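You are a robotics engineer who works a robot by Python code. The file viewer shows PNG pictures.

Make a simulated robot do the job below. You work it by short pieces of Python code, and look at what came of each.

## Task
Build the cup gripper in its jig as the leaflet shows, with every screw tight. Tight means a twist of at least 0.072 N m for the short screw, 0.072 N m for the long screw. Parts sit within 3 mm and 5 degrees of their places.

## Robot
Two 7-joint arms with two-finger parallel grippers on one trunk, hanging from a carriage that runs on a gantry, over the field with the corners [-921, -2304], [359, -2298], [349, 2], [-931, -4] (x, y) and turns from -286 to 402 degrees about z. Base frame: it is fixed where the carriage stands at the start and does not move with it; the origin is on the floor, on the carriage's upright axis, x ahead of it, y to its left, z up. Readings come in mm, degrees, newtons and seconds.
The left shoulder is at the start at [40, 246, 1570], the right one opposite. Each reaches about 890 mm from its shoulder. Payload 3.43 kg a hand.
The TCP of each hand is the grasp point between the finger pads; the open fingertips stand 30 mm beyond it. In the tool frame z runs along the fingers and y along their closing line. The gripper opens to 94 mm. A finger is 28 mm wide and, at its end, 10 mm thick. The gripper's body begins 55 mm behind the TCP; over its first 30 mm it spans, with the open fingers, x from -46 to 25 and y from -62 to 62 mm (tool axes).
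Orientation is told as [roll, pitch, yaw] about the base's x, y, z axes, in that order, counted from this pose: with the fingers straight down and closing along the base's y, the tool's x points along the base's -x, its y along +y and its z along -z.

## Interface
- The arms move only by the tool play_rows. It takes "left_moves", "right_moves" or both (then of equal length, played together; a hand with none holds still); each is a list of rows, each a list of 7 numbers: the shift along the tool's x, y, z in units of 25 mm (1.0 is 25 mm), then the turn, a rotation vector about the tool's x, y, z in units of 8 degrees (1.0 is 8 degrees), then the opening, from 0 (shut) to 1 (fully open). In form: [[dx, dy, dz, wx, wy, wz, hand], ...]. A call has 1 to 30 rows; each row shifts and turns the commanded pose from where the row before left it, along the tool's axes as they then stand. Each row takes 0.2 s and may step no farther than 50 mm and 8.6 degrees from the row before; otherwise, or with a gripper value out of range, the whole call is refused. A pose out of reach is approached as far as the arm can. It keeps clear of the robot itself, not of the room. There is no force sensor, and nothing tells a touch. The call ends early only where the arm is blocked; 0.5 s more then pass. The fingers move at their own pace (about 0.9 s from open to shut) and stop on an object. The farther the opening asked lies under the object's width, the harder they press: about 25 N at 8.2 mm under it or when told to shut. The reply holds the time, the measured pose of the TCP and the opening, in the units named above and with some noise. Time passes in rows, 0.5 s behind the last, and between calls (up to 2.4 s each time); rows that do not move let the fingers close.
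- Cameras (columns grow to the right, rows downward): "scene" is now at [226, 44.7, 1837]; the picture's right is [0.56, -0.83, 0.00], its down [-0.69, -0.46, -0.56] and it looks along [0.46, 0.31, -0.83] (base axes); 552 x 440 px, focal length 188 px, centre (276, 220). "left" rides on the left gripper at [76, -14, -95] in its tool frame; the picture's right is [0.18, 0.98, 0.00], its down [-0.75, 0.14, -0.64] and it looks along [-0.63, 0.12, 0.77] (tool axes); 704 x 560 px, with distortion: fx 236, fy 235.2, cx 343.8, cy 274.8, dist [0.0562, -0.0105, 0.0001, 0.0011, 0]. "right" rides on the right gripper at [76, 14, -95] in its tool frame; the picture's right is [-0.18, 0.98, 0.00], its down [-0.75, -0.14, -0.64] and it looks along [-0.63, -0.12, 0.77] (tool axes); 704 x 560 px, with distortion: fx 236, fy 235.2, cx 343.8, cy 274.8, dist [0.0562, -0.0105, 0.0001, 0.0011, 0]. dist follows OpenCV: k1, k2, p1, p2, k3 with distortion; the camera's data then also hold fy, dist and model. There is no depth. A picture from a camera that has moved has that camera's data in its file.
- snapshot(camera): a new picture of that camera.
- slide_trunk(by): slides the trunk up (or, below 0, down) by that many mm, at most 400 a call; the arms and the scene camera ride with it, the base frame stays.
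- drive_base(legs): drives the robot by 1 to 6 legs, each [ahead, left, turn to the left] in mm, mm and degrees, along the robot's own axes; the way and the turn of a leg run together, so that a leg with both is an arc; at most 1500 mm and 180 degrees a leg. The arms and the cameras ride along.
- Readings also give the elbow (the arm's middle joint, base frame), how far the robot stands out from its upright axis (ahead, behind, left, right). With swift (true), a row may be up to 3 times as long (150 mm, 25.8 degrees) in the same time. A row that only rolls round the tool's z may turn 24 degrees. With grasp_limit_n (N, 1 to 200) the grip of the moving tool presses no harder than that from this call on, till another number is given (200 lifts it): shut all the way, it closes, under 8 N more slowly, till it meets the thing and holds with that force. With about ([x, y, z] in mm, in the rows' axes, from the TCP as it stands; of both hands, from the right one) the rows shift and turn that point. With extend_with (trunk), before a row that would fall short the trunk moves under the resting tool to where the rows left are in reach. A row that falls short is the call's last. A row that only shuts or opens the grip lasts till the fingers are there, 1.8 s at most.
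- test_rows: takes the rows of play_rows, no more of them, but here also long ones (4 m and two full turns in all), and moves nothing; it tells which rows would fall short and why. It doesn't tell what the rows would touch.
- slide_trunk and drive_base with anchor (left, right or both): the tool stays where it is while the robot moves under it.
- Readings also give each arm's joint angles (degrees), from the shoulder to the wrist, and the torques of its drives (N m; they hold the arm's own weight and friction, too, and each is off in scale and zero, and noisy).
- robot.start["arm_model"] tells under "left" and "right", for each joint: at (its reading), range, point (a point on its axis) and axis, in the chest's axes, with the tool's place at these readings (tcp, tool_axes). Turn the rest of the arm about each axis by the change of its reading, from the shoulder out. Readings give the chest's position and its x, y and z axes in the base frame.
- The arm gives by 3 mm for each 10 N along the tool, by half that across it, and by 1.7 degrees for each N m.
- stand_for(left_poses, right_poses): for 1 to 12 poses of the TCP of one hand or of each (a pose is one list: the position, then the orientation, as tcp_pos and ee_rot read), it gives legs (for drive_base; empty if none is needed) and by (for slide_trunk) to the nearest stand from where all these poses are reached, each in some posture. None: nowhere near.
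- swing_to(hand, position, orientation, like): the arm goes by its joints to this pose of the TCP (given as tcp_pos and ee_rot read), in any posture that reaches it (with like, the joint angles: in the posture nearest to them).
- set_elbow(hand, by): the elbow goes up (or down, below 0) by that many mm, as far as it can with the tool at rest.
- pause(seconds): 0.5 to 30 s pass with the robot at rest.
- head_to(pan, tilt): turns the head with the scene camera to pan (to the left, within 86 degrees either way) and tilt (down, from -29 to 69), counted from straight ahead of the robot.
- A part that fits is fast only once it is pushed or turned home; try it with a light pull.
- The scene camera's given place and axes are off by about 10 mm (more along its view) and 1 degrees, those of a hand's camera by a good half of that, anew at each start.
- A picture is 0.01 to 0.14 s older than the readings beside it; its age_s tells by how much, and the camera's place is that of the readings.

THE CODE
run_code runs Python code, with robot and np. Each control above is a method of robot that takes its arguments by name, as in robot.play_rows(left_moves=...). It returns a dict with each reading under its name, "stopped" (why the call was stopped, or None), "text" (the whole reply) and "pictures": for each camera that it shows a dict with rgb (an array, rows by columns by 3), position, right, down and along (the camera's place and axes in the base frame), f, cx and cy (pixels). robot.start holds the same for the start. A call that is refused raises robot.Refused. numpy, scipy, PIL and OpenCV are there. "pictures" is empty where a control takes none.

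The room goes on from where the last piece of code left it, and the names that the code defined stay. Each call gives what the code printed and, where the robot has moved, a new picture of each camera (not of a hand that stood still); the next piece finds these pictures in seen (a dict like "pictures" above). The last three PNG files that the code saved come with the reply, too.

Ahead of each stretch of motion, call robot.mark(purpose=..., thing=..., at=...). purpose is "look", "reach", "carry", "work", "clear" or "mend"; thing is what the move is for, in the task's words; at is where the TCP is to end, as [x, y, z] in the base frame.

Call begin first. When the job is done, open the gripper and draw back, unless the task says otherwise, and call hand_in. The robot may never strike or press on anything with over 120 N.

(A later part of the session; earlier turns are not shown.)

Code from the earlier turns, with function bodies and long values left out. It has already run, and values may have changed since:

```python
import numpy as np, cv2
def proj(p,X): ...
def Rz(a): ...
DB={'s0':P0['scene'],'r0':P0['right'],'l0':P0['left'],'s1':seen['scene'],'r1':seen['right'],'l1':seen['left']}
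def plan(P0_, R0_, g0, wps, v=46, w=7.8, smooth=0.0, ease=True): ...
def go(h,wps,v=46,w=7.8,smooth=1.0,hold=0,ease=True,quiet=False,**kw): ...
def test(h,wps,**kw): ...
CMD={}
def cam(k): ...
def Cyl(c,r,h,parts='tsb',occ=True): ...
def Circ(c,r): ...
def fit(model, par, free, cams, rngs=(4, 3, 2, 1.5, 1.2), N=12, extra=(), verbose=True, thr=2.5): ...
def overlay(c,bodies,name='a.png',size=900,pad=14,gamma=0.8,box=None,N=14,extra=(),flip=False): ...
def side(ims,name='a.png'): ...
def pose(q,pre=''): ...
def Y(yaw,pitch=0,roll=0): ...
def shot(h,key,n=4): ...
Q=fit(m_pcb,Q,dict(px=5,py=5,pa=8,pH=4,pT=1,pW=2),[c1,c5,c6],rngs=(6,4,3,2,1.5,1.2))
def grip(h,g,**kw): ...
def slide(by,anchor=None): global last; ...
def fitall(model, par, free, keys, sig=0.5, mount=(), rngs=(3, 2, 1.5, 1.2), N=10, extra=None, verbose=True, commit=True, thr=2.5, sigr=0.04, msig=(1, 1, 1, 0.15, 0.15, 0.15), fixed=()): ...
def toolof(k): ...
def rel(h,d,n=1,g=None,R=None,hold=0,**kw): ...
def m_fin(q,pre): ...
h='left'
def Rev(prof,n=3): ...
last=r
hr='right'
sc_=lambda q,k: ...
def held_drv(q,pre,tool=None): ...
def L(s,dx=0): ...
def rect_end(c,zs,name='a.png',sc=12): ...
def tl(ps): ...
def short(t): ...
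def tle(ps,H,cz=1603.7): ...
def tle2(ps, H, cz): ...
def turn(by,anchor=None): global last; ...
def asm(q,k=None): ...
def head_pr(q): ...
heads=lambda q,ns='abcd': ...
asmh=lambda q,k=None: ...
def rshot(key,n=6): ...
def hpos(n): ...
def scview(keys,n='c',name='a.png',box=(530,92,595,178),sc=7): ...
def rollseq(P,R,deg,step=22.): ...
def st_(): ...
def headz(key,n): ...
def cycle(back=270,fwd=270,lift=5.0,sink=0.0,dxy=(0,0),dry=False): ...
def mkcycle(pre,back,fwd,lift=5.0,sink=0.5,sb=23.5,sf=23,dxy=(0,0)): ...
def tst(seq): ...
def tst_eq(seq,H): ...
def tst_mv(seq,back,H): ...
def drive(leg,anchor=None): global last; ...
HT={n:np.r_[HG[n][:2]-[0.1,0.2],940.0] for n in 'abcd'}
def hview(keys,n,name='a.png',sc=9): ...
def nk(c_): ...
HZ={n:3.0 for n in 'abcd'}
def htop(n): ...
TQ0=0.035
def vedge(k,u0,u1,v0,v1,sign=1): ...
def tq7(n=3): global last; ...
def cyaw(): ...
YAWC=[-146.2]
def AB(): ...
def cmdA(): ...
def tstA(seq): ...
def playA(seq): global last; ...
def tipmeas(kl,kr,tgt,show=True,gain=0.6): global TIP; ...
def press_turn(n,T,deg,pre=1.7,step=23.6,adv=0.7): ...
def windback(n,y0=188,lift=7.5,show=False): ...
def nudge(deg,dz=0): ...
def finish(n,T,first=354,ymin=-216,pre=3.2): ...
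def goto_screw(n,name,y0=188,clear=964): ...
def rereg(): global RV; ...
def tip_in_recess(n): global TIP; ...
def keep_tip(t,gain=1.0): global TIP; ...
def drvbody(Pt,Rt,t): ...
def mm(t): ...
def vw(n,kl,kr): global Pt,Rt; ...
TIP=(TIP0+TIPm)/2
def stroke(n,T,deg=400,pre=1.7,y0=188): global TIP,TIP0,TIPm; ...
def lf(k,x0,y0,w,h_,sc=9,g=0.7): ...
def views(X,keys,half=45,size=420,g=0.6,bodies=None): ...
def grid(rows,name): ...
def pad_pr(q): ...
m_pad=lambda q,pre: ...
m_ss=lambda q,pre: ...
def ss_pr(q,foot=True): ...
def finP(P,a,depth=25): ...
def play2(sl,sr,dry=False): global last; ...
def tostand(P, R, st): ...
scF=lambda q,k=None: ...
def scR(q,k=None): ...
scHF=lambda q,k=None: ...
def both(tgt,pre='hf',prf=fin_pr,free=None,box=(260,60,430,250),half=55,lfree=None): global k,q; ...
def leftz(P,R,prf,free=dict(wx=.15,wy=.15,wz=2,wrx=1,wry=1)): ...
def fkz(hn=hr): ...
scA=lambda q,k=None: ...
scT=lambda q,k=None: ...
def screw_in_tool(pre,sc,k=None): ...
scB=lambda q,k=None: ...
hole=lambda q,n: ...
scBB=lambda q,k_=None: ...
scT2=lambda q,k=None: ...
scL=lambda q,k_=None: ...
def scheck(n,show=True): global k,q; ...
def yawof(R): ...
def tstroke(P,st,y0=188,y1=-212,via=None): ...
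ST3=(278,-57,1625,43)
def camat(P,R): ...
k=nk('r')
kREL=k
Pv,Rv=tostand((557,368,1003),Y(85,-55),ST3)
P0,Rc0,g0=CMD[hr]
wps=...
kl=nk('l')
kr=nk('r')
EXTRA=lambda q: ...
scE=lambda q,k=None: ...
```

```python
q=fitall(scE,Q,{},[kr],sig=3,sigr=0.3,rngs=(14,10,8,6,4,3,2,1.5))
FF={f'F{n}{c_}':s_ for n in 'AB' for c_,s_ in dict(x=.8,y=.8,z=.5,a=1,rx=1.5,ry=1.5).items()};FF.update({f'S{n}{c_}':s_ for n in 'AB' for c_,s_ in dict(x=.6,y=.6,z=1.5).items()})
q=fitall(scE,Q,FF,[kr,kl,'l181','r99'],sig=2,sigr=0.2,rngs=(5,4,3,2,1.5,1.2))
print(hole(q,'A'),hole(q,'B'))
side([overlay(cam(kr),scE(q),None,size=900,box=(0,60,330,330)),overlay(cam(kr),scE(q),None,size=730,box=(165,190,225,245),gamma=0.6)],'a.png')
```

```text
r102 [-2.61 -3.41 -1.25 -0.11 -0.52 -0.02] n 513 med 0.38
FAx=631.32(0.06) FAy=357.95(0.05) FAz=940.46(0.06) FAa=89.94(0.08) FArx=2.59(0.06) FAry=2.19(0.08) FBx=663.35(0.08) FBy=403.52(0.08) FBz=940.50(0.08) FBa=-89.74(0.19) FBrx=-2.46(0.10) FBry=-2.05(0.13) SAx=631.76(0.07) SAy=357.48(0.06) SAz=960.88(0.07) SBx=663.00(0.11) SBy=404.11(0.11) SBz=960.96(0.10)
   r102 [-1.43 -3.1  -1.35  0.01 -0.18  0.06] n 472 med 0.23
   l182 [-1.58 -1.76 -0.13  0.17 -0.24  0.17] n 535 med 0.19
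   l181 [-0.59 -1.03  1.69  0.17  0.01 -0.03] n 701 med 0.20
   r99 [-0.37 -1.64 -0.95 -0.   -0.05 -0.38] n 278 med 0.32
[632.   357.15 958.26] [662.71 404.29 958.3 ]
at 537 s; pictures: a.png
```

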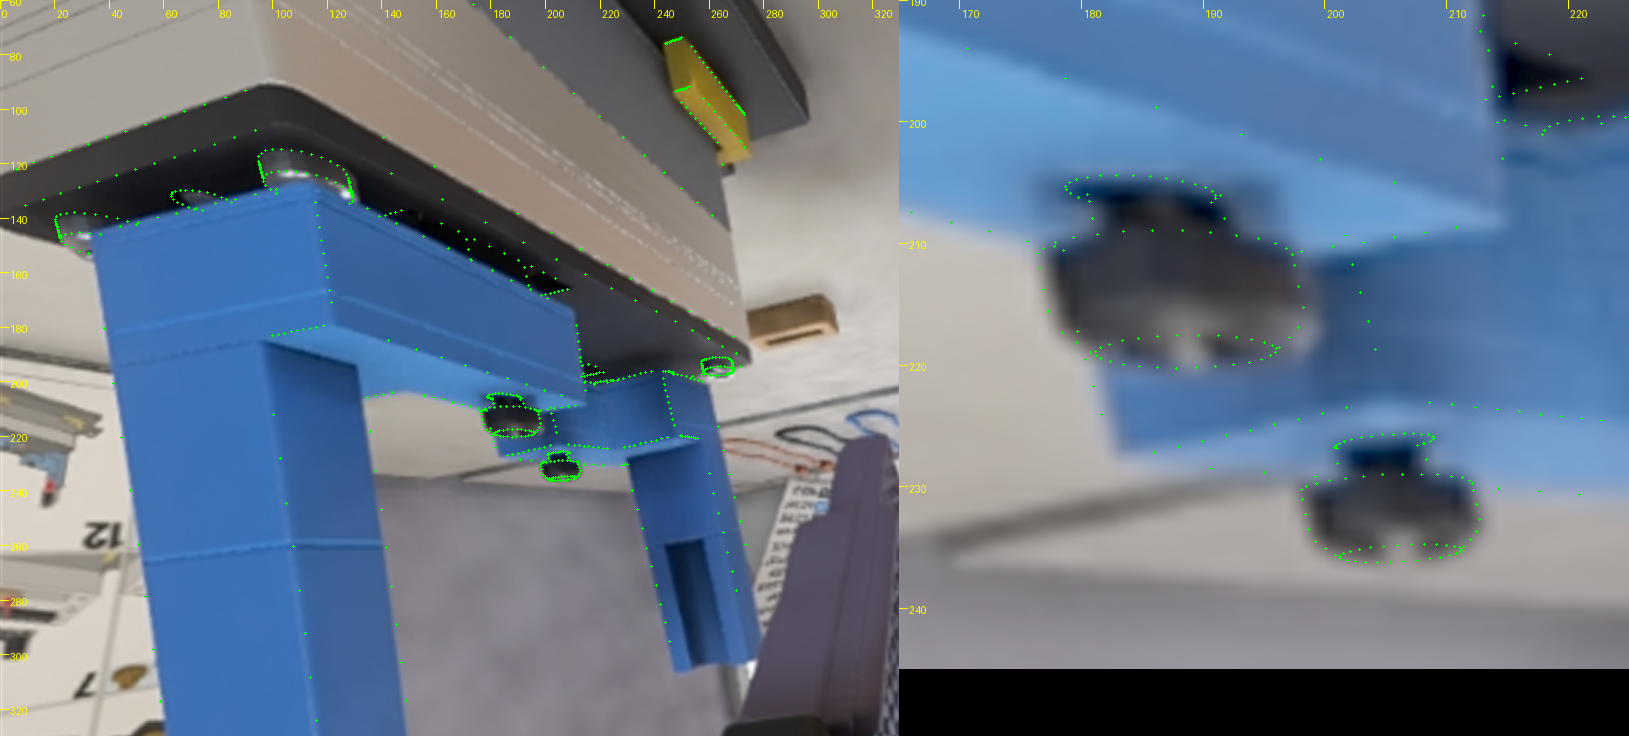

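```python
Q.update({k_:q[k_] for k_ in q if k_[:2] in('FA','FB','SA','SB')});RV=toolof(kr)
def syncS(n):
    HT[n]=np.array([Q[f'S{n}x'],Q[f'S{n}y'],0]);HZ[n]=Q[f'S{n}z']+3.8-3.6-Q['Cz']
for n in 'AB': syncS(n)
def drv_tip(): return [Rev([(1.0,1.0),(3,2.0),(6,2.4),(14,2.45),(50,2.45)],8)]
def meas2(n,inrec=False,show=True):
    global RV,TIP,q,kl,kr
    kl=nk('l');shot(h,kl,5);kr=nk('r');shot(hr,kr,6);DB[kr]['tool']=RV
    Q[f'S{n}z']=HZ[n]+Q['Cz']-0.2
    fr={f'{p}{m}{c_}':s_ for m in 'AB' for p,c_,s_ in [('F','x',.5),('F','y',.5),('F','z',.2),('F','rx',1.2),('F','ry',1.2),('F','a',.5),('S','x',.4),('S','y',.4),('S','z',.6 if m==n else .1)]}
    q=fitall(scE,Q,fr,[kr,kl],sig=2,sigr=0.12,verbose=0,rngs=(6,4,3,2,1.5,1.2));RV=toolof(kr)
    Q.update({k_:q[k_] for k_ in fr});[syncS(m) for m in 'AB']
    print('screw',n,pose(q,'S'+n)[0],'proud %.2f'%(q[f'S{n}z']-hole(q,n)[2]),'| finger',pose(q,'F'+n)[0],'rx %.2f ry %.2f a %.2f'%(q[f'F{n}rx'],q[f'F{n}ry'],q[f'F{n}a']))
    Pt,Rt=toolof(kl)
    if inrec:
        t=Rt.T@(htop(n)-[0,0,2]-Pt);print('   recess in tool',t);return t
    T0=Pt+Rt@TIP;Rd=drvbody(Pt,Rt,TIP)[1]
    md=lambda q_:[(drv_tip()+[Cyl((0,0,14),2.3,1,'f',False)],T0+[q_['x'],q_['y'],q_['z']],Rd)]
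    q_=fit(md,dict(x=0.,y=0.,z=0.),dict(x=.8,y=.8,z=1.2),[cam(kr)],rngs=(3,2,1.5),verbose=False,thr=1.5)
    T=T0+[q_['x'],q_['y'],q_['z']];print('T0 err',T0-htop(n),'T err',T-htop(n),'cmd-tip',cmdA()[0]-[0,0,TIP[2]]-T)
    if show:
        uv=proj(cam(kr),htop(n))[0];ms=md(q_)+m_ss(q,'S'+n)
        side([overlay(cam(kr),ms,None,size=700,box=(uv[0]-25,uv[1]-20,uv[0]+25,uv[1]+50),gamma=0.7),overlay(cam(kl),md(q_)+scE(q),None,size=700,box=(310,130,375,195),gamma=0.7)],'a.png')
    return T0,T
TIP=np.array([0.2,-0.25,200.])
P0,Rc=cmdA();ya=yawof(Rc);tg=htop('B')+[0,0,TIP[2]+4.5]+[-1.0,-2.8,-2.0];print(ya,P0,tg)
Rm=Rc@Rz(-30)
seq=plan(P0,Rc,0,[(np.array([612,398,P0[2]]),Rc@Rz(-14),0,35),(tg+[-8,-1,6],Rm,0,35),(tg,Rm@Rz(-4),0,20)],smooth=0.4)
seq+=rollseq(tg,seq[-1][1],-(188-(ya+34)),23.6);seq+=[seq[-1]];print(len(seq),yawof(seq[-1][1]),tstA(seq))
```

```text
3.125657050731222 [ 589.68  443.55 1176.9 ] [ 662.    401.31 1167.26]
14 -172.0 ok
at 537 s; pictures: scene
```

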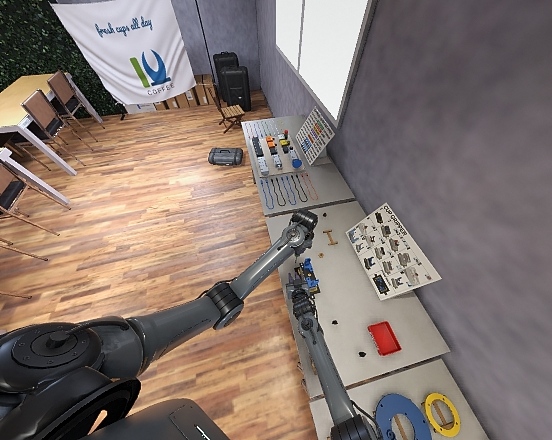

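```python
playA(seq);YAWC[0]=188;st_()
T0,T=meas2('B')
```

```text
j [43.4, -19.9, -9.9, 40.4, 65.7, -82.3, 99.4] tq [19.47, -8.46, -1.12, 9.83, -0.08, 0.1, 0.03] dz 0.4 yaw [0.2, 0.2, -172.8] cmd -172.0 gap 28.9
screw B [662.89 403.94 961.02] proud 2.72 | finger [663.32 403.59 940.49] rx -2.67 ry -0.95 a -89.84
T0 err [-0.46 -0.86  3.51] T err [-1.36 -0.82  4.61] cmd-tip [ 0.48 -1.81 -2.16]
at 540 s; pictures: scene, left, a.png
```

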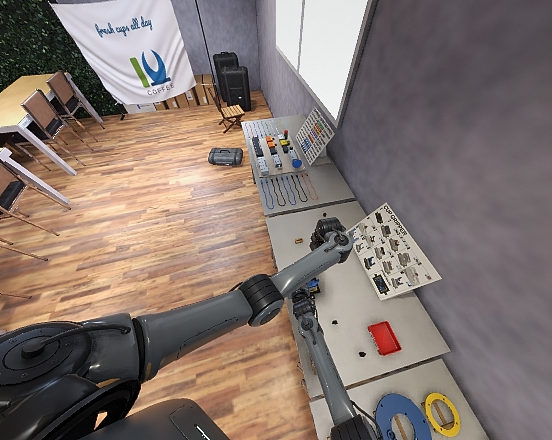

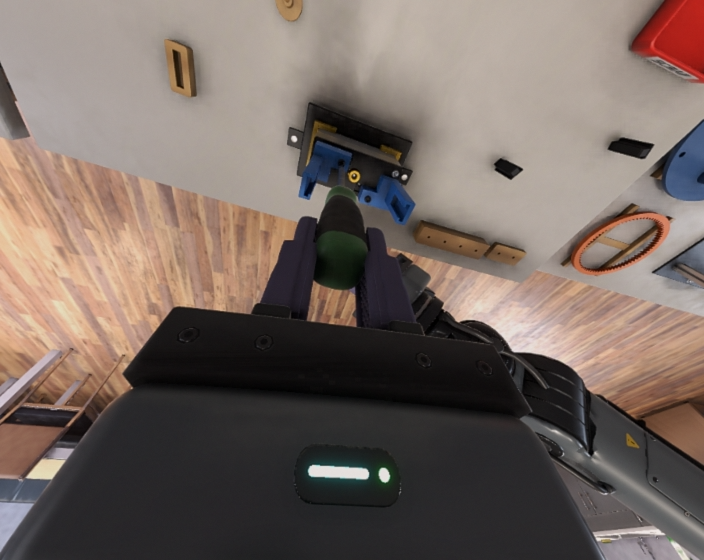

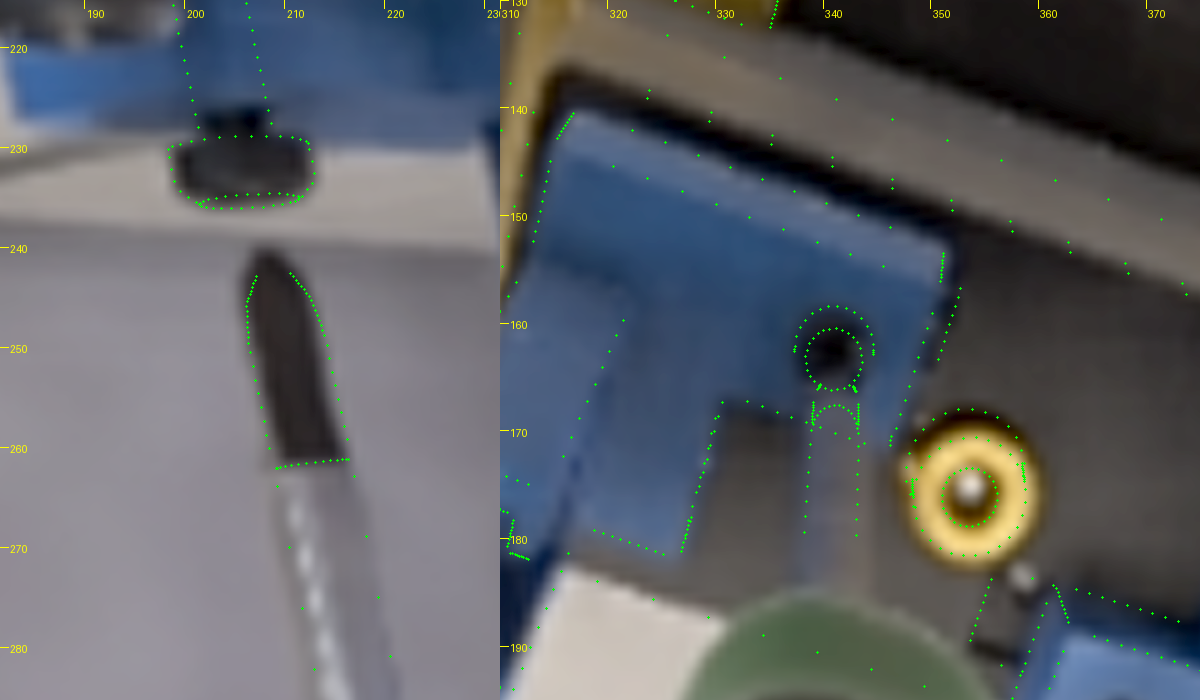

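```python
def windback2(n,y0=188,lift=7.5):
    P0,Rc=cmdA();P1=P0+[0,0,lift]
    seq=[(P0+[0,0,lift*0.75],Rc,0),(P1,Rc,0)]+rollseq(P1,Rc,-(y0-YAWC[0]),23.6);seq+=[seq[-1]]
    playA(seq);YAWC[0]=y0
    return meas2(n)
def stroke2(n,T,deg=400,pre=1.7,y0=188):
    press_turn(n,T,deg,pre=pre)
    t=meas2(n,inrec=True);keep_tip(t,0.6);print('TIP',TIP)
    return windback2(n,y0)
T0,T=stroke2('B',htop('B')+[-1.0,-0.8,4.0])
```

```text
j [58.3, -2.1, -40.7, 27.1, -73.2, -55.4, -160.6] tq [20.79, -3.93, 3.23, 7.25, 0.01, -0.02, 0.02] dz 0.3 yaw [0.4, 0.2, 147.1] cmd 148.0 gap 28.9
screw B [663.19 403.66 960.21] proud 1.99 | finger [663.82 403.3  940.42] rx -2.72 ry -1.58 a -90.21
   recess in tool [ -0.01  -0.35 199.24]
TIP [  0.08  -0.31 200.  ]
screw B [663.33 403.35 960.15] proud 1.89 | finger [664.03 403.02 940.47] rx -2.53 ry -2.35 a -90.24
T0 err [-0.82  0.2   3.91] T err [-0.66  0.09  4.18] cmd-tip [ 0.11 -1.33 -1.54]
at 548 s; pictures: scene, a.png
```

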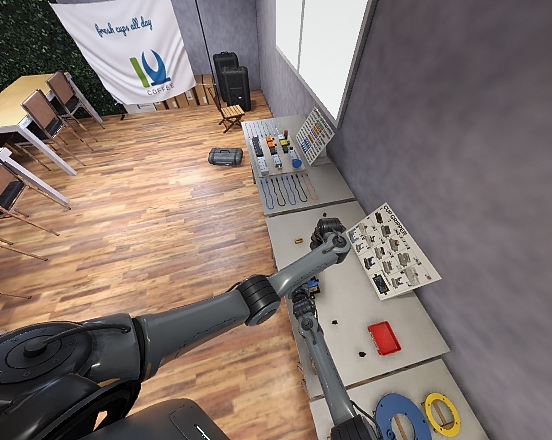

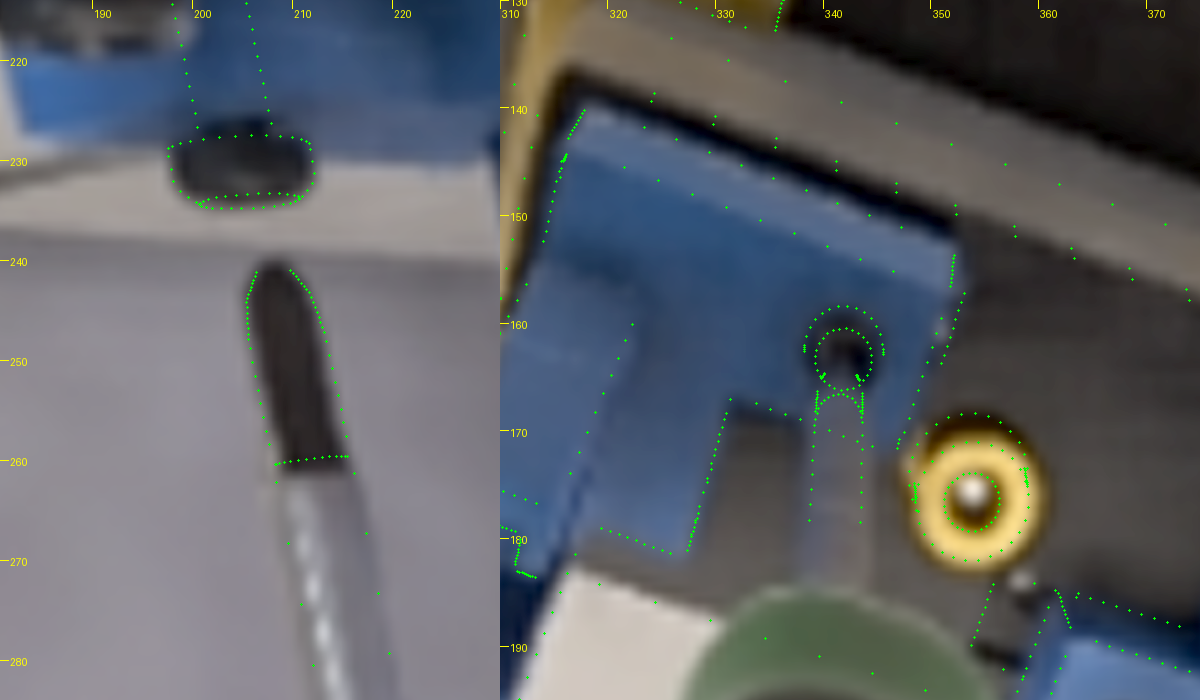

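```python
def press_turn(n,T,deg,pre=1.7,step=23.6,adv=0.7,push=(0,0)):
    P0,Rc=cmdA();d=htop(n)-T;assert np.hypot(*d[:2])<4.5 and -9<d[2]<0,d
    d[:2]*=0.85
    P2=P0+[d[0],d[1],d[2]-2.0-pre-0.6*adv*deg/360];P3=P2+[push[0],push[1],0]
    seq=[(P0+[d[0],d[1],d[2]*0.3],Rc,0),(np.r_[P2[:2],P0[2]*0.35+P2[2]*0.65],Rc,0),(P2,Rc,0)]+([(P3,Rc,0)] if any(push) else [])+(rollseq(P3,Rc,deg,step) if deg else [])
    playA(seq);YAWC[0]-=deg;st_()
    HZ[n]=HZ[n]-adv*(deg-10)/360
    for p_ in 'SF': Q[f'{p_}{n}x']+=push[0]*0.5;Q[f'{p_}{n}y']+=push[1]*0.5
def stroke2(n,T,deg=400,pre=1.7,y0=188,push=(0,0)):
    press_turn(n,T,deg,pre=pre,push=push)
    t=meas2(n,inrec=True);keep_tip(t,0.6);print('TIP',TIP,'other',pose(Q,'S'+('A' if n=='B' else 'B'))[0])
    return windback2(n,y0)
T0,T=stroke2('B',0.5*(T0+T)+[0,0,0.3],push=(-0.4,1.6))
```

```text
j [60.2, -2.1, -45.7, 25.4, -73.7, -50.3, -158.5] tq [20.92, -3.75, 3.32, 6.52, 0.05, -0.01, 0.01] dz 0.6 yaw [0.4, 0.1, 147.3] cmd 148.0 gap 28.9
screw B [663.07 404.7  959.25] proud 0.95 | finger [663.92 404.54 940.52] rx -2.92 ry -3.08 a -90.31
   recess in tool [  0.2    0.19 199.59]
TIP [  0.15  -0.01 200.  ] other [631.93 357.66 960.87]
screw B [663.48 404.9  959.18] proud 0.87 | finger [664.01 404.25 940.53] rx -2.73 ry -2.81 a -90.38
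T0 err [0.52 0.89 4.86] T err [0.24 0.83 5.62] cmd-tip [-0.81 -2.44 -3.03]
at 558 s; pictures: scene, a.png
```

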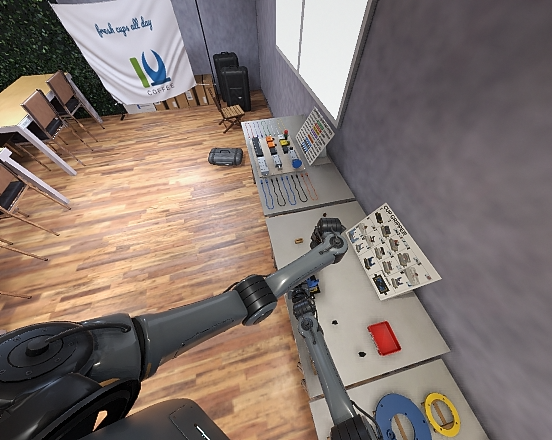

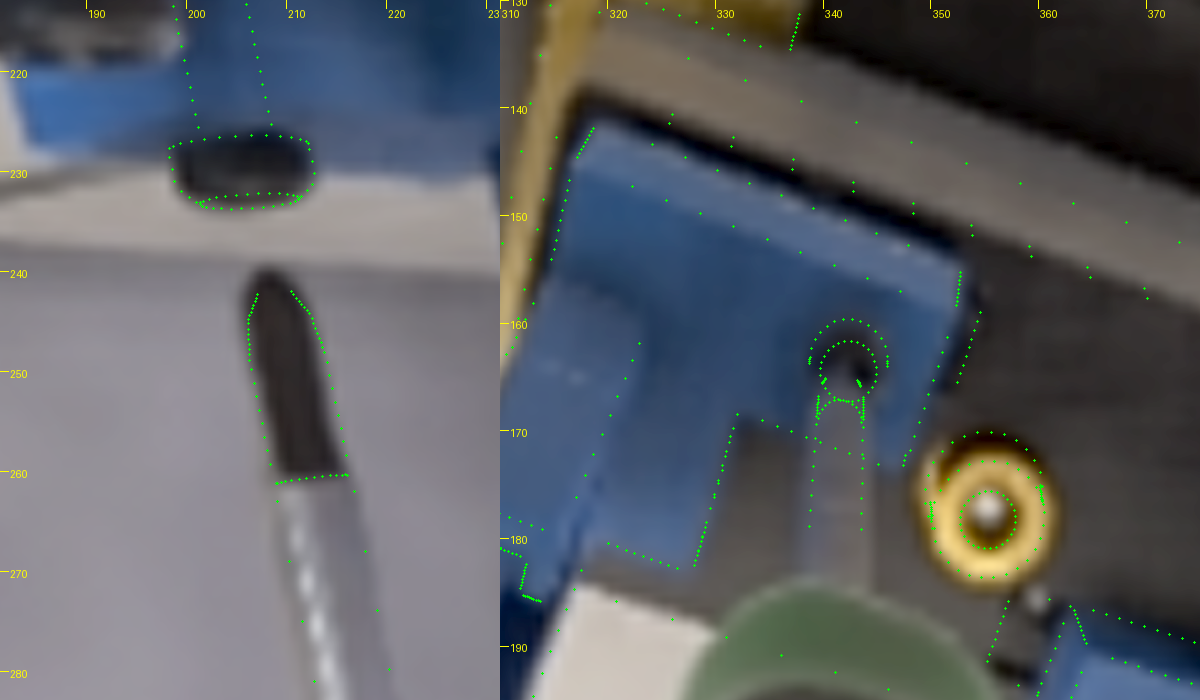

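```python
T=0.5*(T0+T)
press_turn('B',T,330,pre=2.6,push=(-0.4,0.6))
t=meas2('B',inrec=True);print(TQ0-last['left_joint torques'][6])
```

```text
j [56.3, -2.1, -34.9, 28.6, -71.9, -60.5, -93.7] tq [18.59, -2.6, 2.25, 7.47, -0.09, -0.35, 0.06] dz 3.0 yaw [0.5, -0.3, -142.5] cmd -142.0 gap 28.9
screw B [663.35 404.65 958.71] proud 0.54 | finger [663.8  404.53 940.36] rx -2.56 ry -1.75 a -90.20
   recess in tool [ -0.48  -0.6  197.41]
-0.024999999999999994
at 562 s; pictures: scene, left
```

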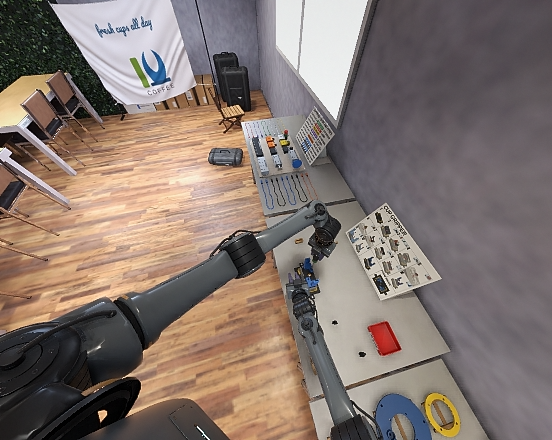

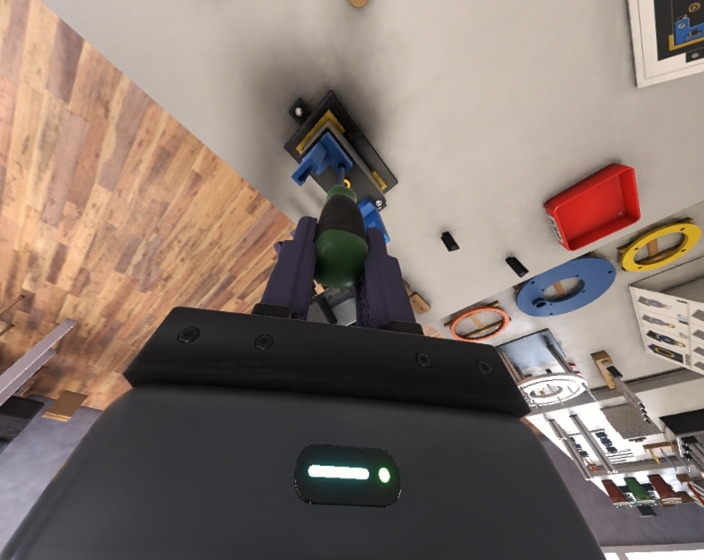

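```python
nudge(70.8);HZ['B']-=0.14
T0,T=windback2('B')
```

```text
yaw -213 tq7 0.02 tq5 0.15 tq6 -0.45 tq4 5.3 dz 3.6 gap 28.9 [-73.8, -46.3, -157.4]
screw B [663.38 405.14 958.43] proud 0.37 | finger [663.35 404.61 940.25] rx -2.62 ry -0.37 a -90.19
T0 err [-0.11  0.16  1.89] T err [-1.46 -0.04  2.8 ] cmd-tip [ 0.27 -1.94 -2.18]
at 567 s; pictures: scene, left, a.png
```

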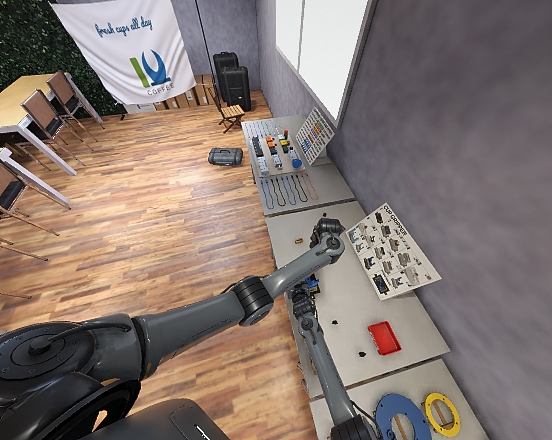

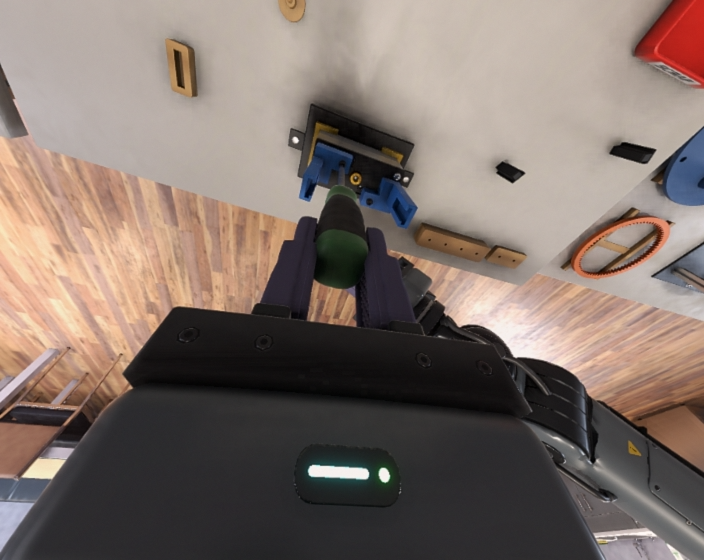

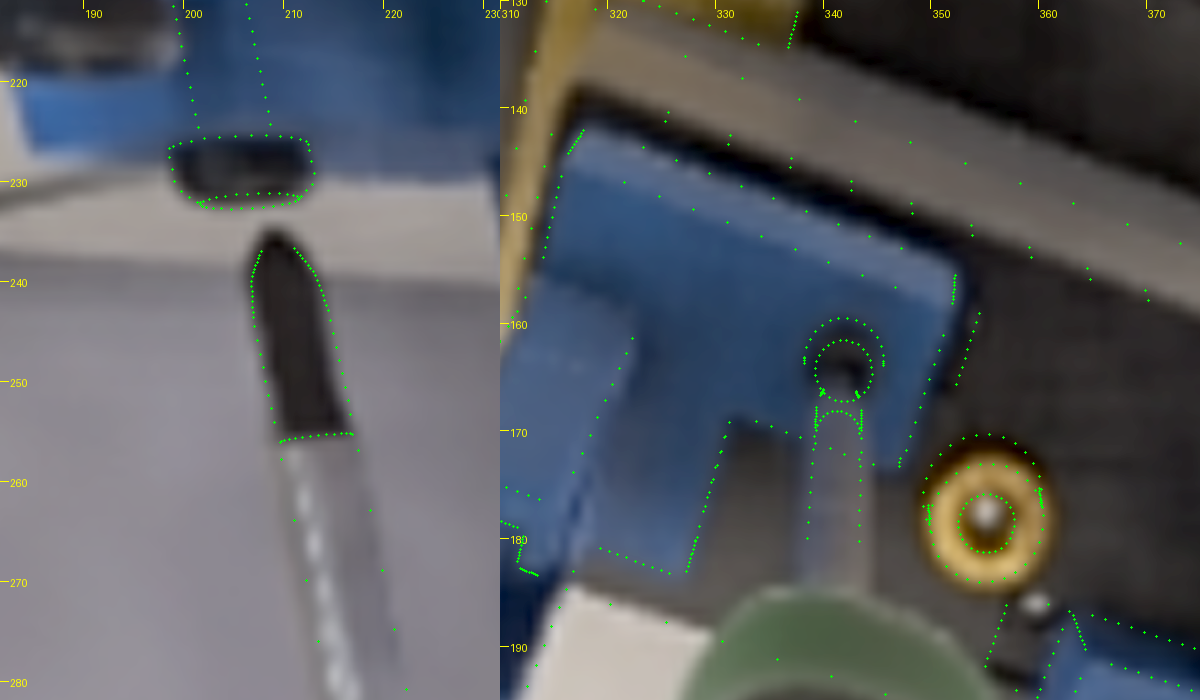

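```python
T=htop('B')+[-1.1,0.0,2.4]
press_turn('B',T,283,pre=3.0)
t=meas2('B',inrec=True);print(TQ0-last['left_joint torques'][6])
```

```text
j [52.8, -3.0, -26.4, 31.8, -68.9, -69.3, -52.7] tq [18.25, -2.09, 2.11, 7.21, 0.15, -0.26, 0.01] dz 3.6 yaw [-0.1, -0.3, -95.8] cmd -95.0 gap 28.9
screw B [663.59 405.19 957.98] proud -0.46 | finger [663.26 404.3  940.64] rx -3.54 ry 0.44 a -90.37
   recess in tool [ -0.12  -0.06 198.72]
0.025
at 570 s; pictures: scene, left
```

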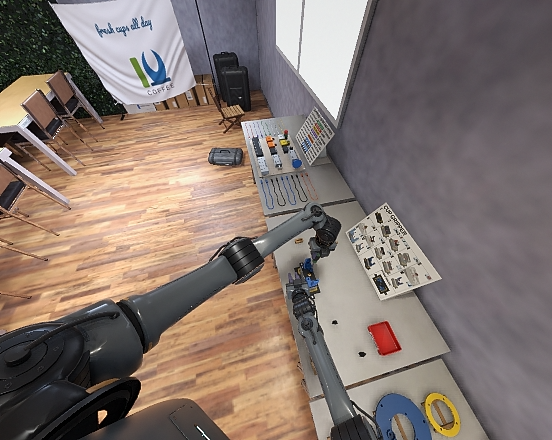

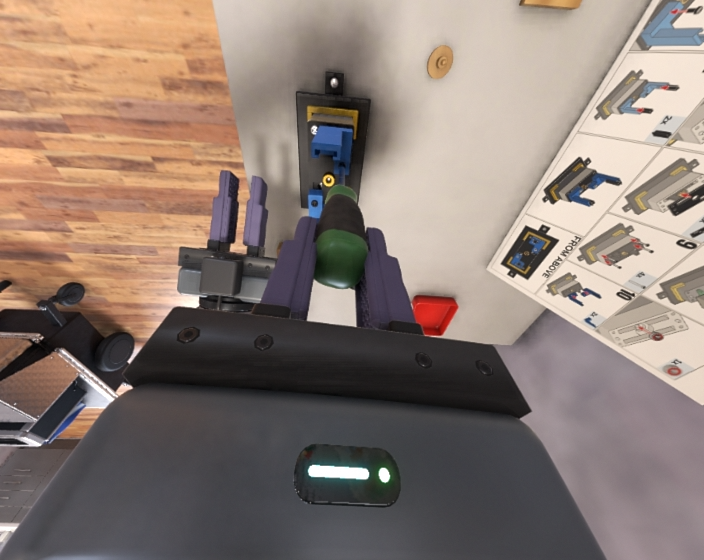

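```python
got=False
while YAWC[0]-23>=-214:
    t=nudge(23.5)
    if t>0.06 and got: break
    got=t>0.06
tw=tq7(2)
t=meas2('B',inrec=True)
side([overlay(cam(kr),scE(q),None,size=900,box=(130,150,310,330)),overlay(cam(kl),scE(q),None,size=700,box=(280,110,400,230),gamma=0.7)],'a.png')
```

```text
yaw -118 tq7 0.02 tq5 0.01 tq6 -0.22 tq4 6.3 dz 1.9 gap 28.9 [-71.1, -63.4, -71.9]
yaw -142 tq7 0.02 tq5 -0.18 tq6 0.03 tq4 7.3 dz 2.5 gap 28.9 [-72.2, -57.7, -92.3]
yaw -166 tq7 -0.01 tq5 -0.22 tq6 -0.18 tq4 6.0 dz 2.5 gap 28.9 [-73.1, -52.2, -113.3]
yaw -189 tq7 0.02 tq5 -0.19 tq6 -0.27 tq4 6.3 dz 2.5 gap 28.9 [-73.7, -47.0, -134.2]
yaw -212 tq7 -0.04 tq5 0.01 tq6 -0.16 tq4 5.2 dz 3.9 gap 28.9 [-74.0, -42.0, -155.7]
tq7 [-0.04, 0.01, 0.0] twist ~0.045
screw B [663.91 405.57 957.92] proud -0.58 | finger [663.1  404.83 940.82] rx -6.49 ry 3.72 a -91.26
   recess in tool [ -0.35  -0.68 198.56]
at 574 s; pictures: scene, left, a.png
```

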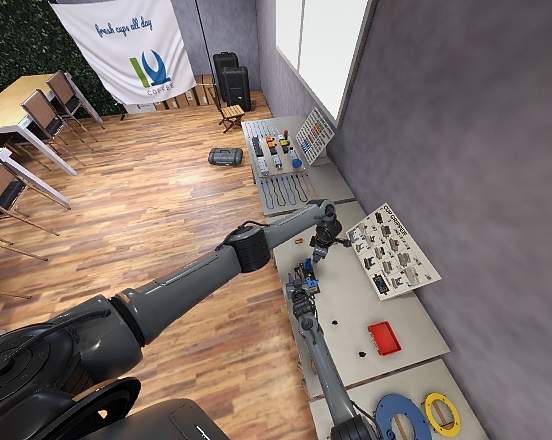

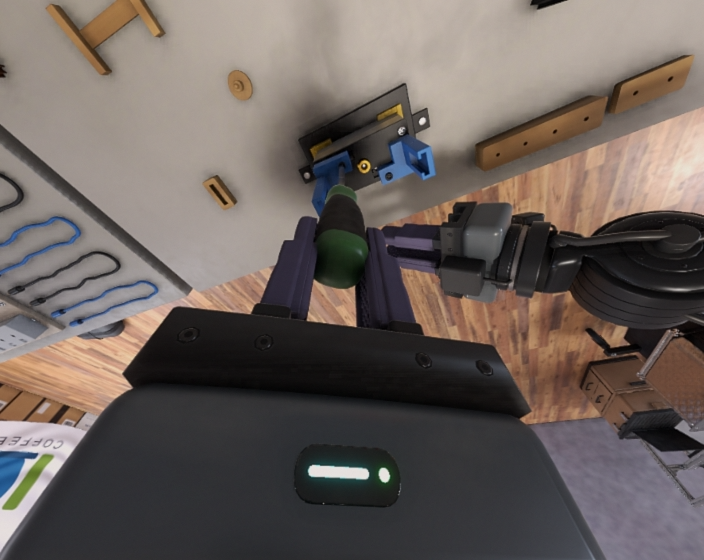

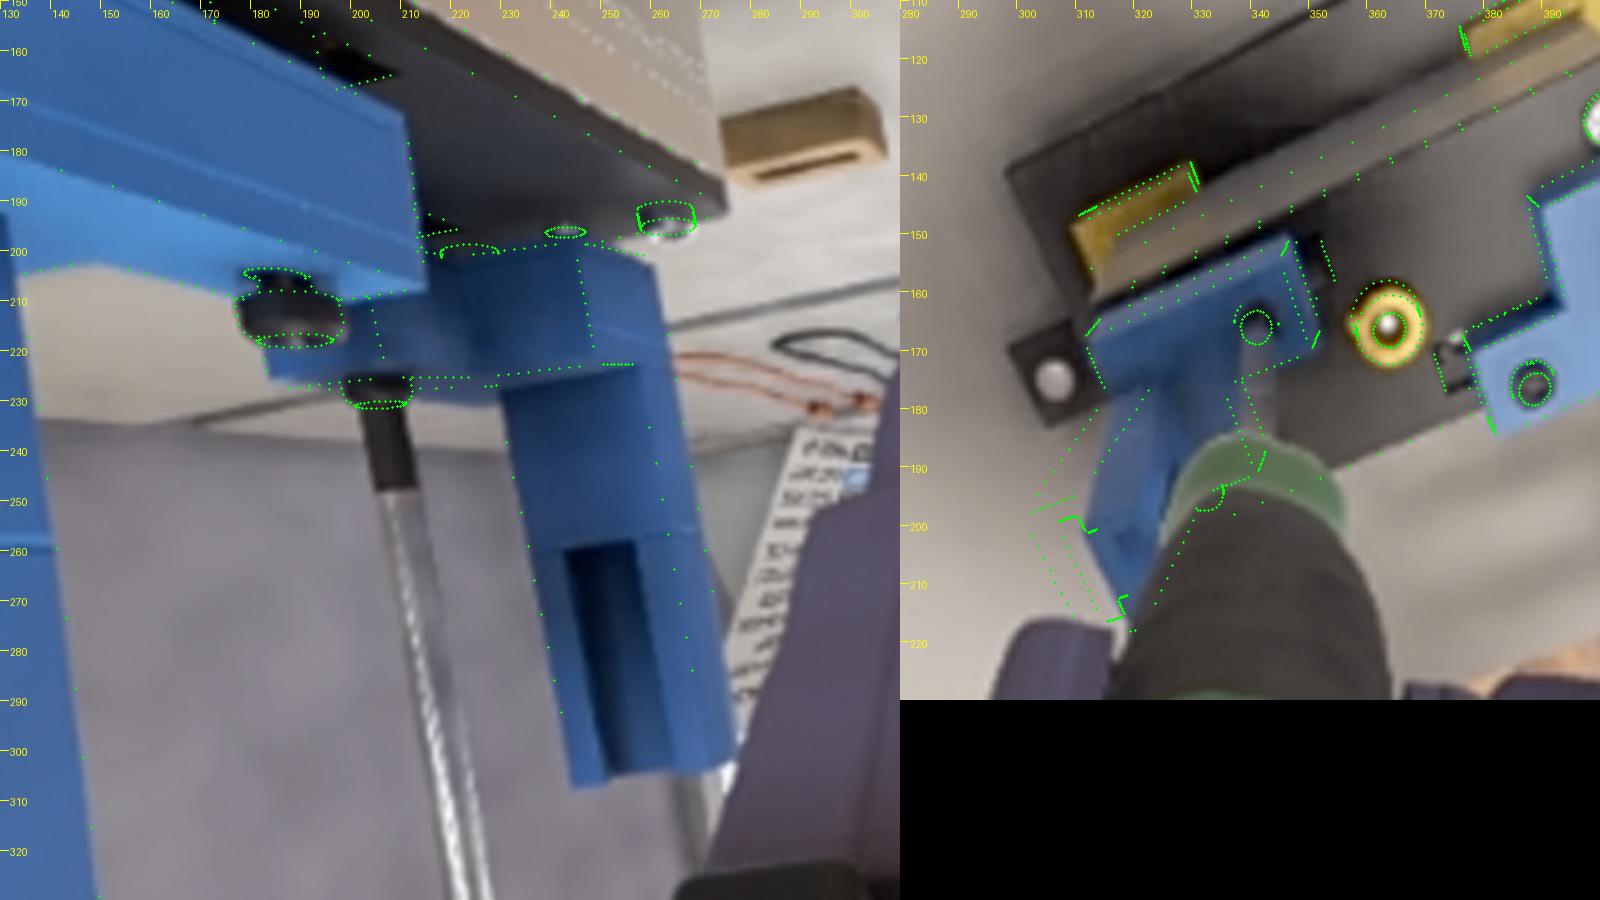

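```python
Q.update(FBx=663.1,FBy=405.2,FBz=940.2,FBrx=0.,FBry=0.,FBa=-90.,SBx=663.3,SBy=405.2,SBz=957.95);syncS('B')
t=meas2('B',inrec=True);keep_tip(t,0.5)
T0,T=windback2('B',y0=-118,lift=8.5)
```

```text
screw B [663.7  405.37 957.85] proud 0.05 | finger [663.46 405.34 939.97] rx -0.23 ry 0.17 a -90.74
   recess in tool [ -0.46  -0.26 199.57]
screw B [663.56 405.08 957.77] proud 0.09 | finger [663.65 405.47 939.86] rx 0.05 ry -0.24 a -90.96
T0 err [-0.67  1.07  2.02] T err [-0.84  0.89  2.43] cmd-tip [ 0.22 -2.54 -0.38]
at 576 s; pictures: scene, left, a.png
```

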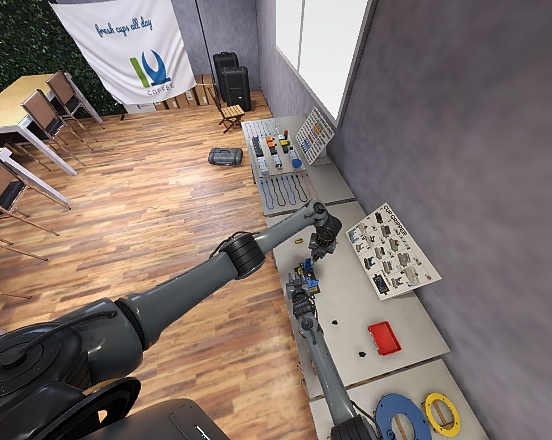

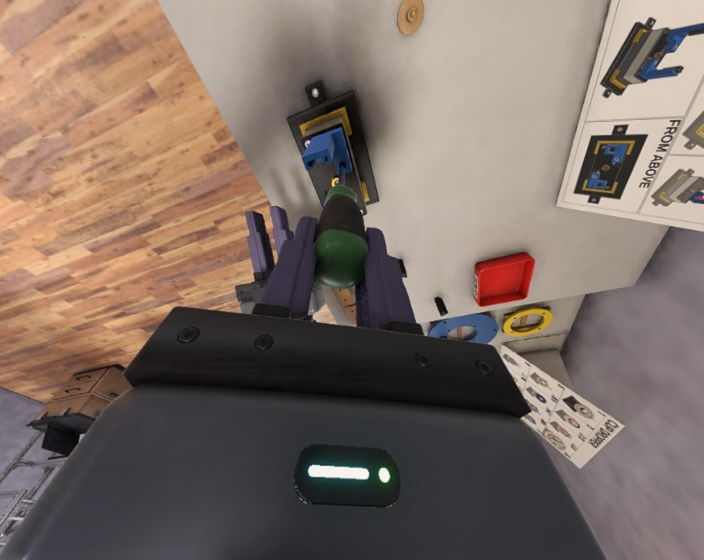

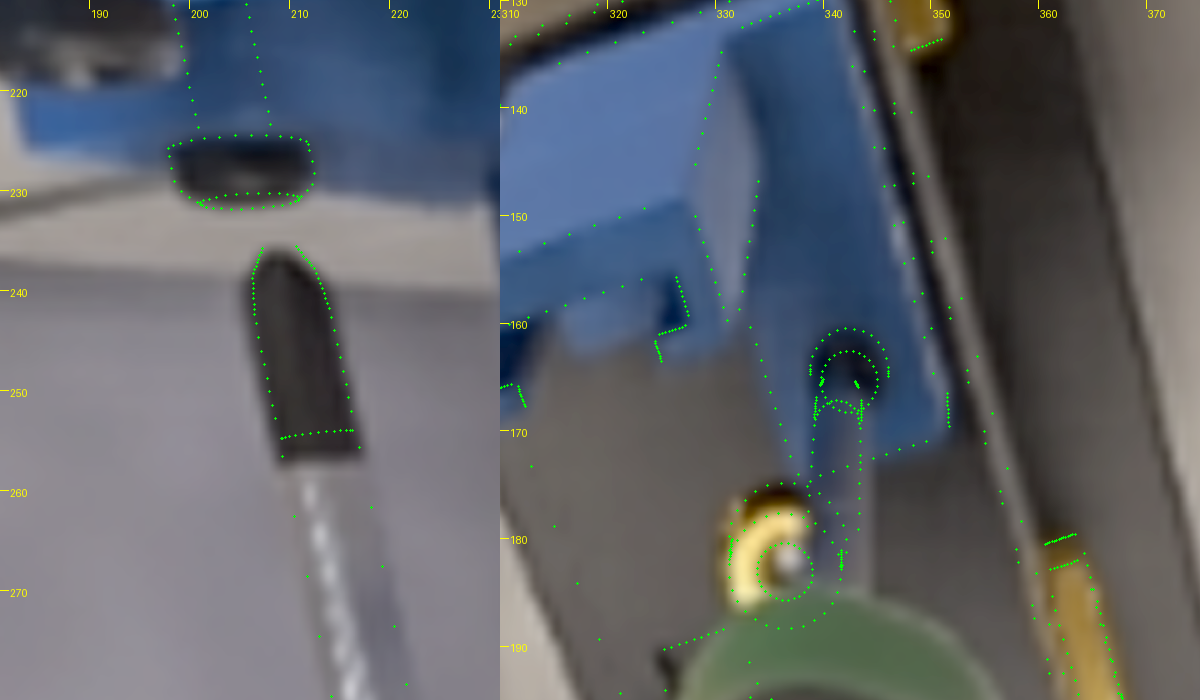

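```python
T=htop('B')+[-0.7,0.9,3.5]
press_turn('B',T,23.6,pre=3.4);HZ['B']+=0.03
got=TQ0-last['left_joint torques'][6]>0.06
while YAWC[0]-23>=-214:
    t=nudge(23.5)
    if t>0.06 and got: break
    got=t>0.06
tw=tq7(3)
```

```text
j [57.8, -2.7, -37.8, 26.3, -71.5, -58.2, -92.5] tq [18.54, -3.46, 2.44, 6.11, 0.03, 0.13, -0.06] dz 1.7 yaw [0.0, -0.4, -141.8] cmd -141.6 gap 28.9
yaw -165 tq7 -0.09 tq5 0.08 tq6 0.33 tq4 6.6 dz 2.4 gap 28.9 [-72.2, -52.8, -113.5]
tq7 [-0.09, -0.05, -0.02, -0.02] twist ~0.080
at 580 s; pictures: scene, left
```

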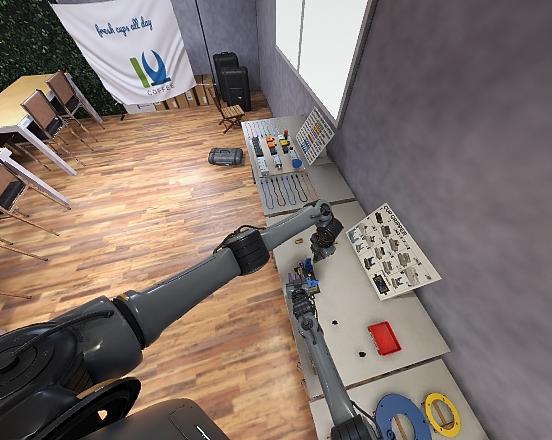

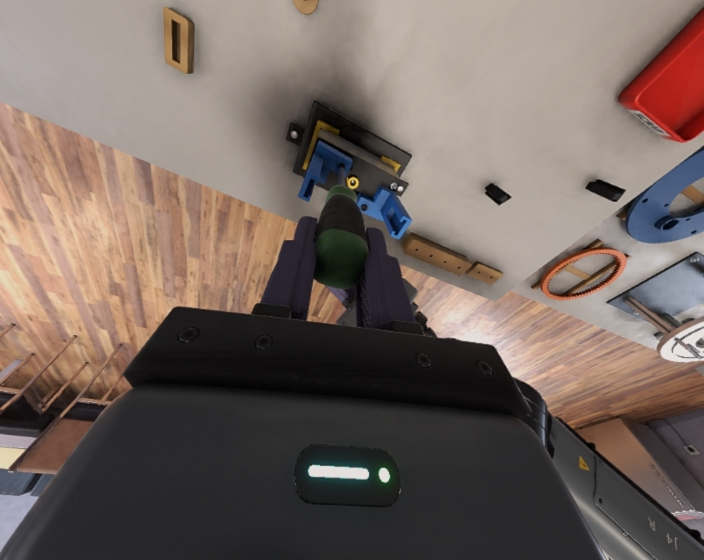

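```python
t=nudge(16,dz=-0.8);print(t)
t=meas2('B',inrec=True);keep_tip(t,0.5);print(TIP,pose(Q,'SA')[0],pose(Q,'FA')[0])
```

```text
yaw -181 tq7 -0.08 tq5 -0.07 tq6 0.23 tq4 5.8 dz 3.2 gap 28.9 [-72.8, -49.3, -127.6]
0.115
screw B [663.79 405.02 957.88] proud 0.21 | finger [663.67 405.25 939.84] rx -0.29 ry 0.42 a -91.59
   recess in tool [ -1.46  -0.26 199.19]
[ -0.81  -0.2  200.  ] [632.01 357.7  960.88] [631.78 358.36 940.43]
at 580 s; pictures: scene, left
```

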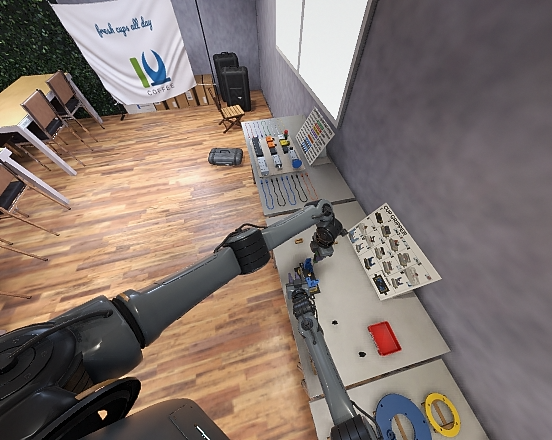

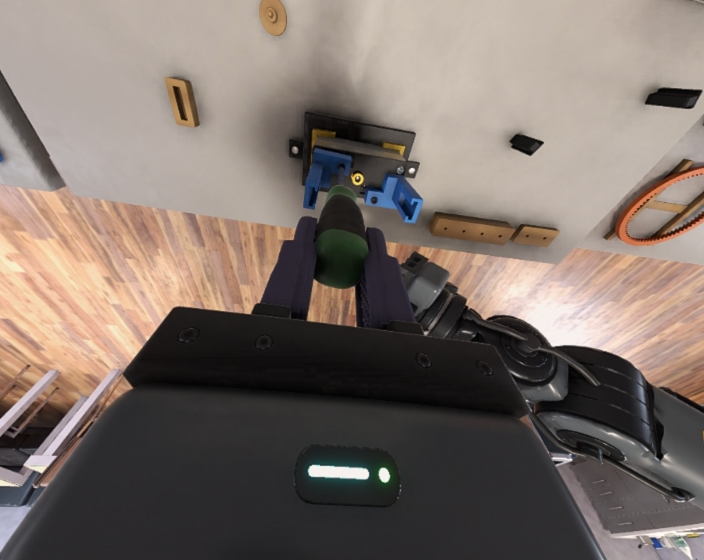

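```python
P0,Rc=cmdA();tg=htop('A')+[0,0,TIP[2]+4.5]+[-0.3,-2.0,-2.4];print(P0,tg)
robot.mark(purpose='work',thing='near short screw',at=[float(x) for x in htop('A')+[0,0,198]])
zc=1169.5
seq=plan(P0,Rc,0,[(np.r_[P0[:2],zc-3],Rc,0,12),(np.r_[P0[:2]*0.8+tg[:2]*0.2,zc],Rc@Rz(-6),0,25),(np.r_[P0[:2]*0.1+tg[:2]*0.9,zc],Rc@Rz(-20),0,30),(tg,Rc@Rz(-24),0,20)],smooth=0.4)
seq+=rollseq(tg,seq[-1][1],-(188-(YAWC[0]+24)),23.6);seq+=[seq[-1]];print(len(seq),[ (s_[0]-P0).round(1).tolist() for s_ in seq[:6]])
playA(seq);YAWC[0]=188;st_()
T0,T=meas2('A')
```

```text
[ 662.88  402.74 1153.9 ] [ 631.71  355.7  1166.78]
22 [[0.0, 0.0, 5.0], [-1.8, -2.8, 13.0], [-9.3, -14.0, 15.5], [-19.2, -29.0, 15.6], [-28.3, -42.6, 14.7], [-31.2, -47.0, 12.9]]
j [32.6, -11.0, -31.4, 59.9, 68.6, -99.1, 108.1] tq [16.86, -9.9, 0.93, 9.54, -0.03, 0.2, 0.06] dz 0.6 yaw [0.2, -0.1, -172.4] cmd -172.0 gap 28.9
screw A [631.68 357.49 961.01] proud 2.73 | finger [631.68 358.24 940.49] rx 2.62 ry 2.45 a 89.89
T0 err [-0.19  0.55  3.21] T err [-0.01  1.77  3.26] cmd-tip [ 0.03 -3.56 -1.29]
at 586 s; pictures: scene, left, a.png
```

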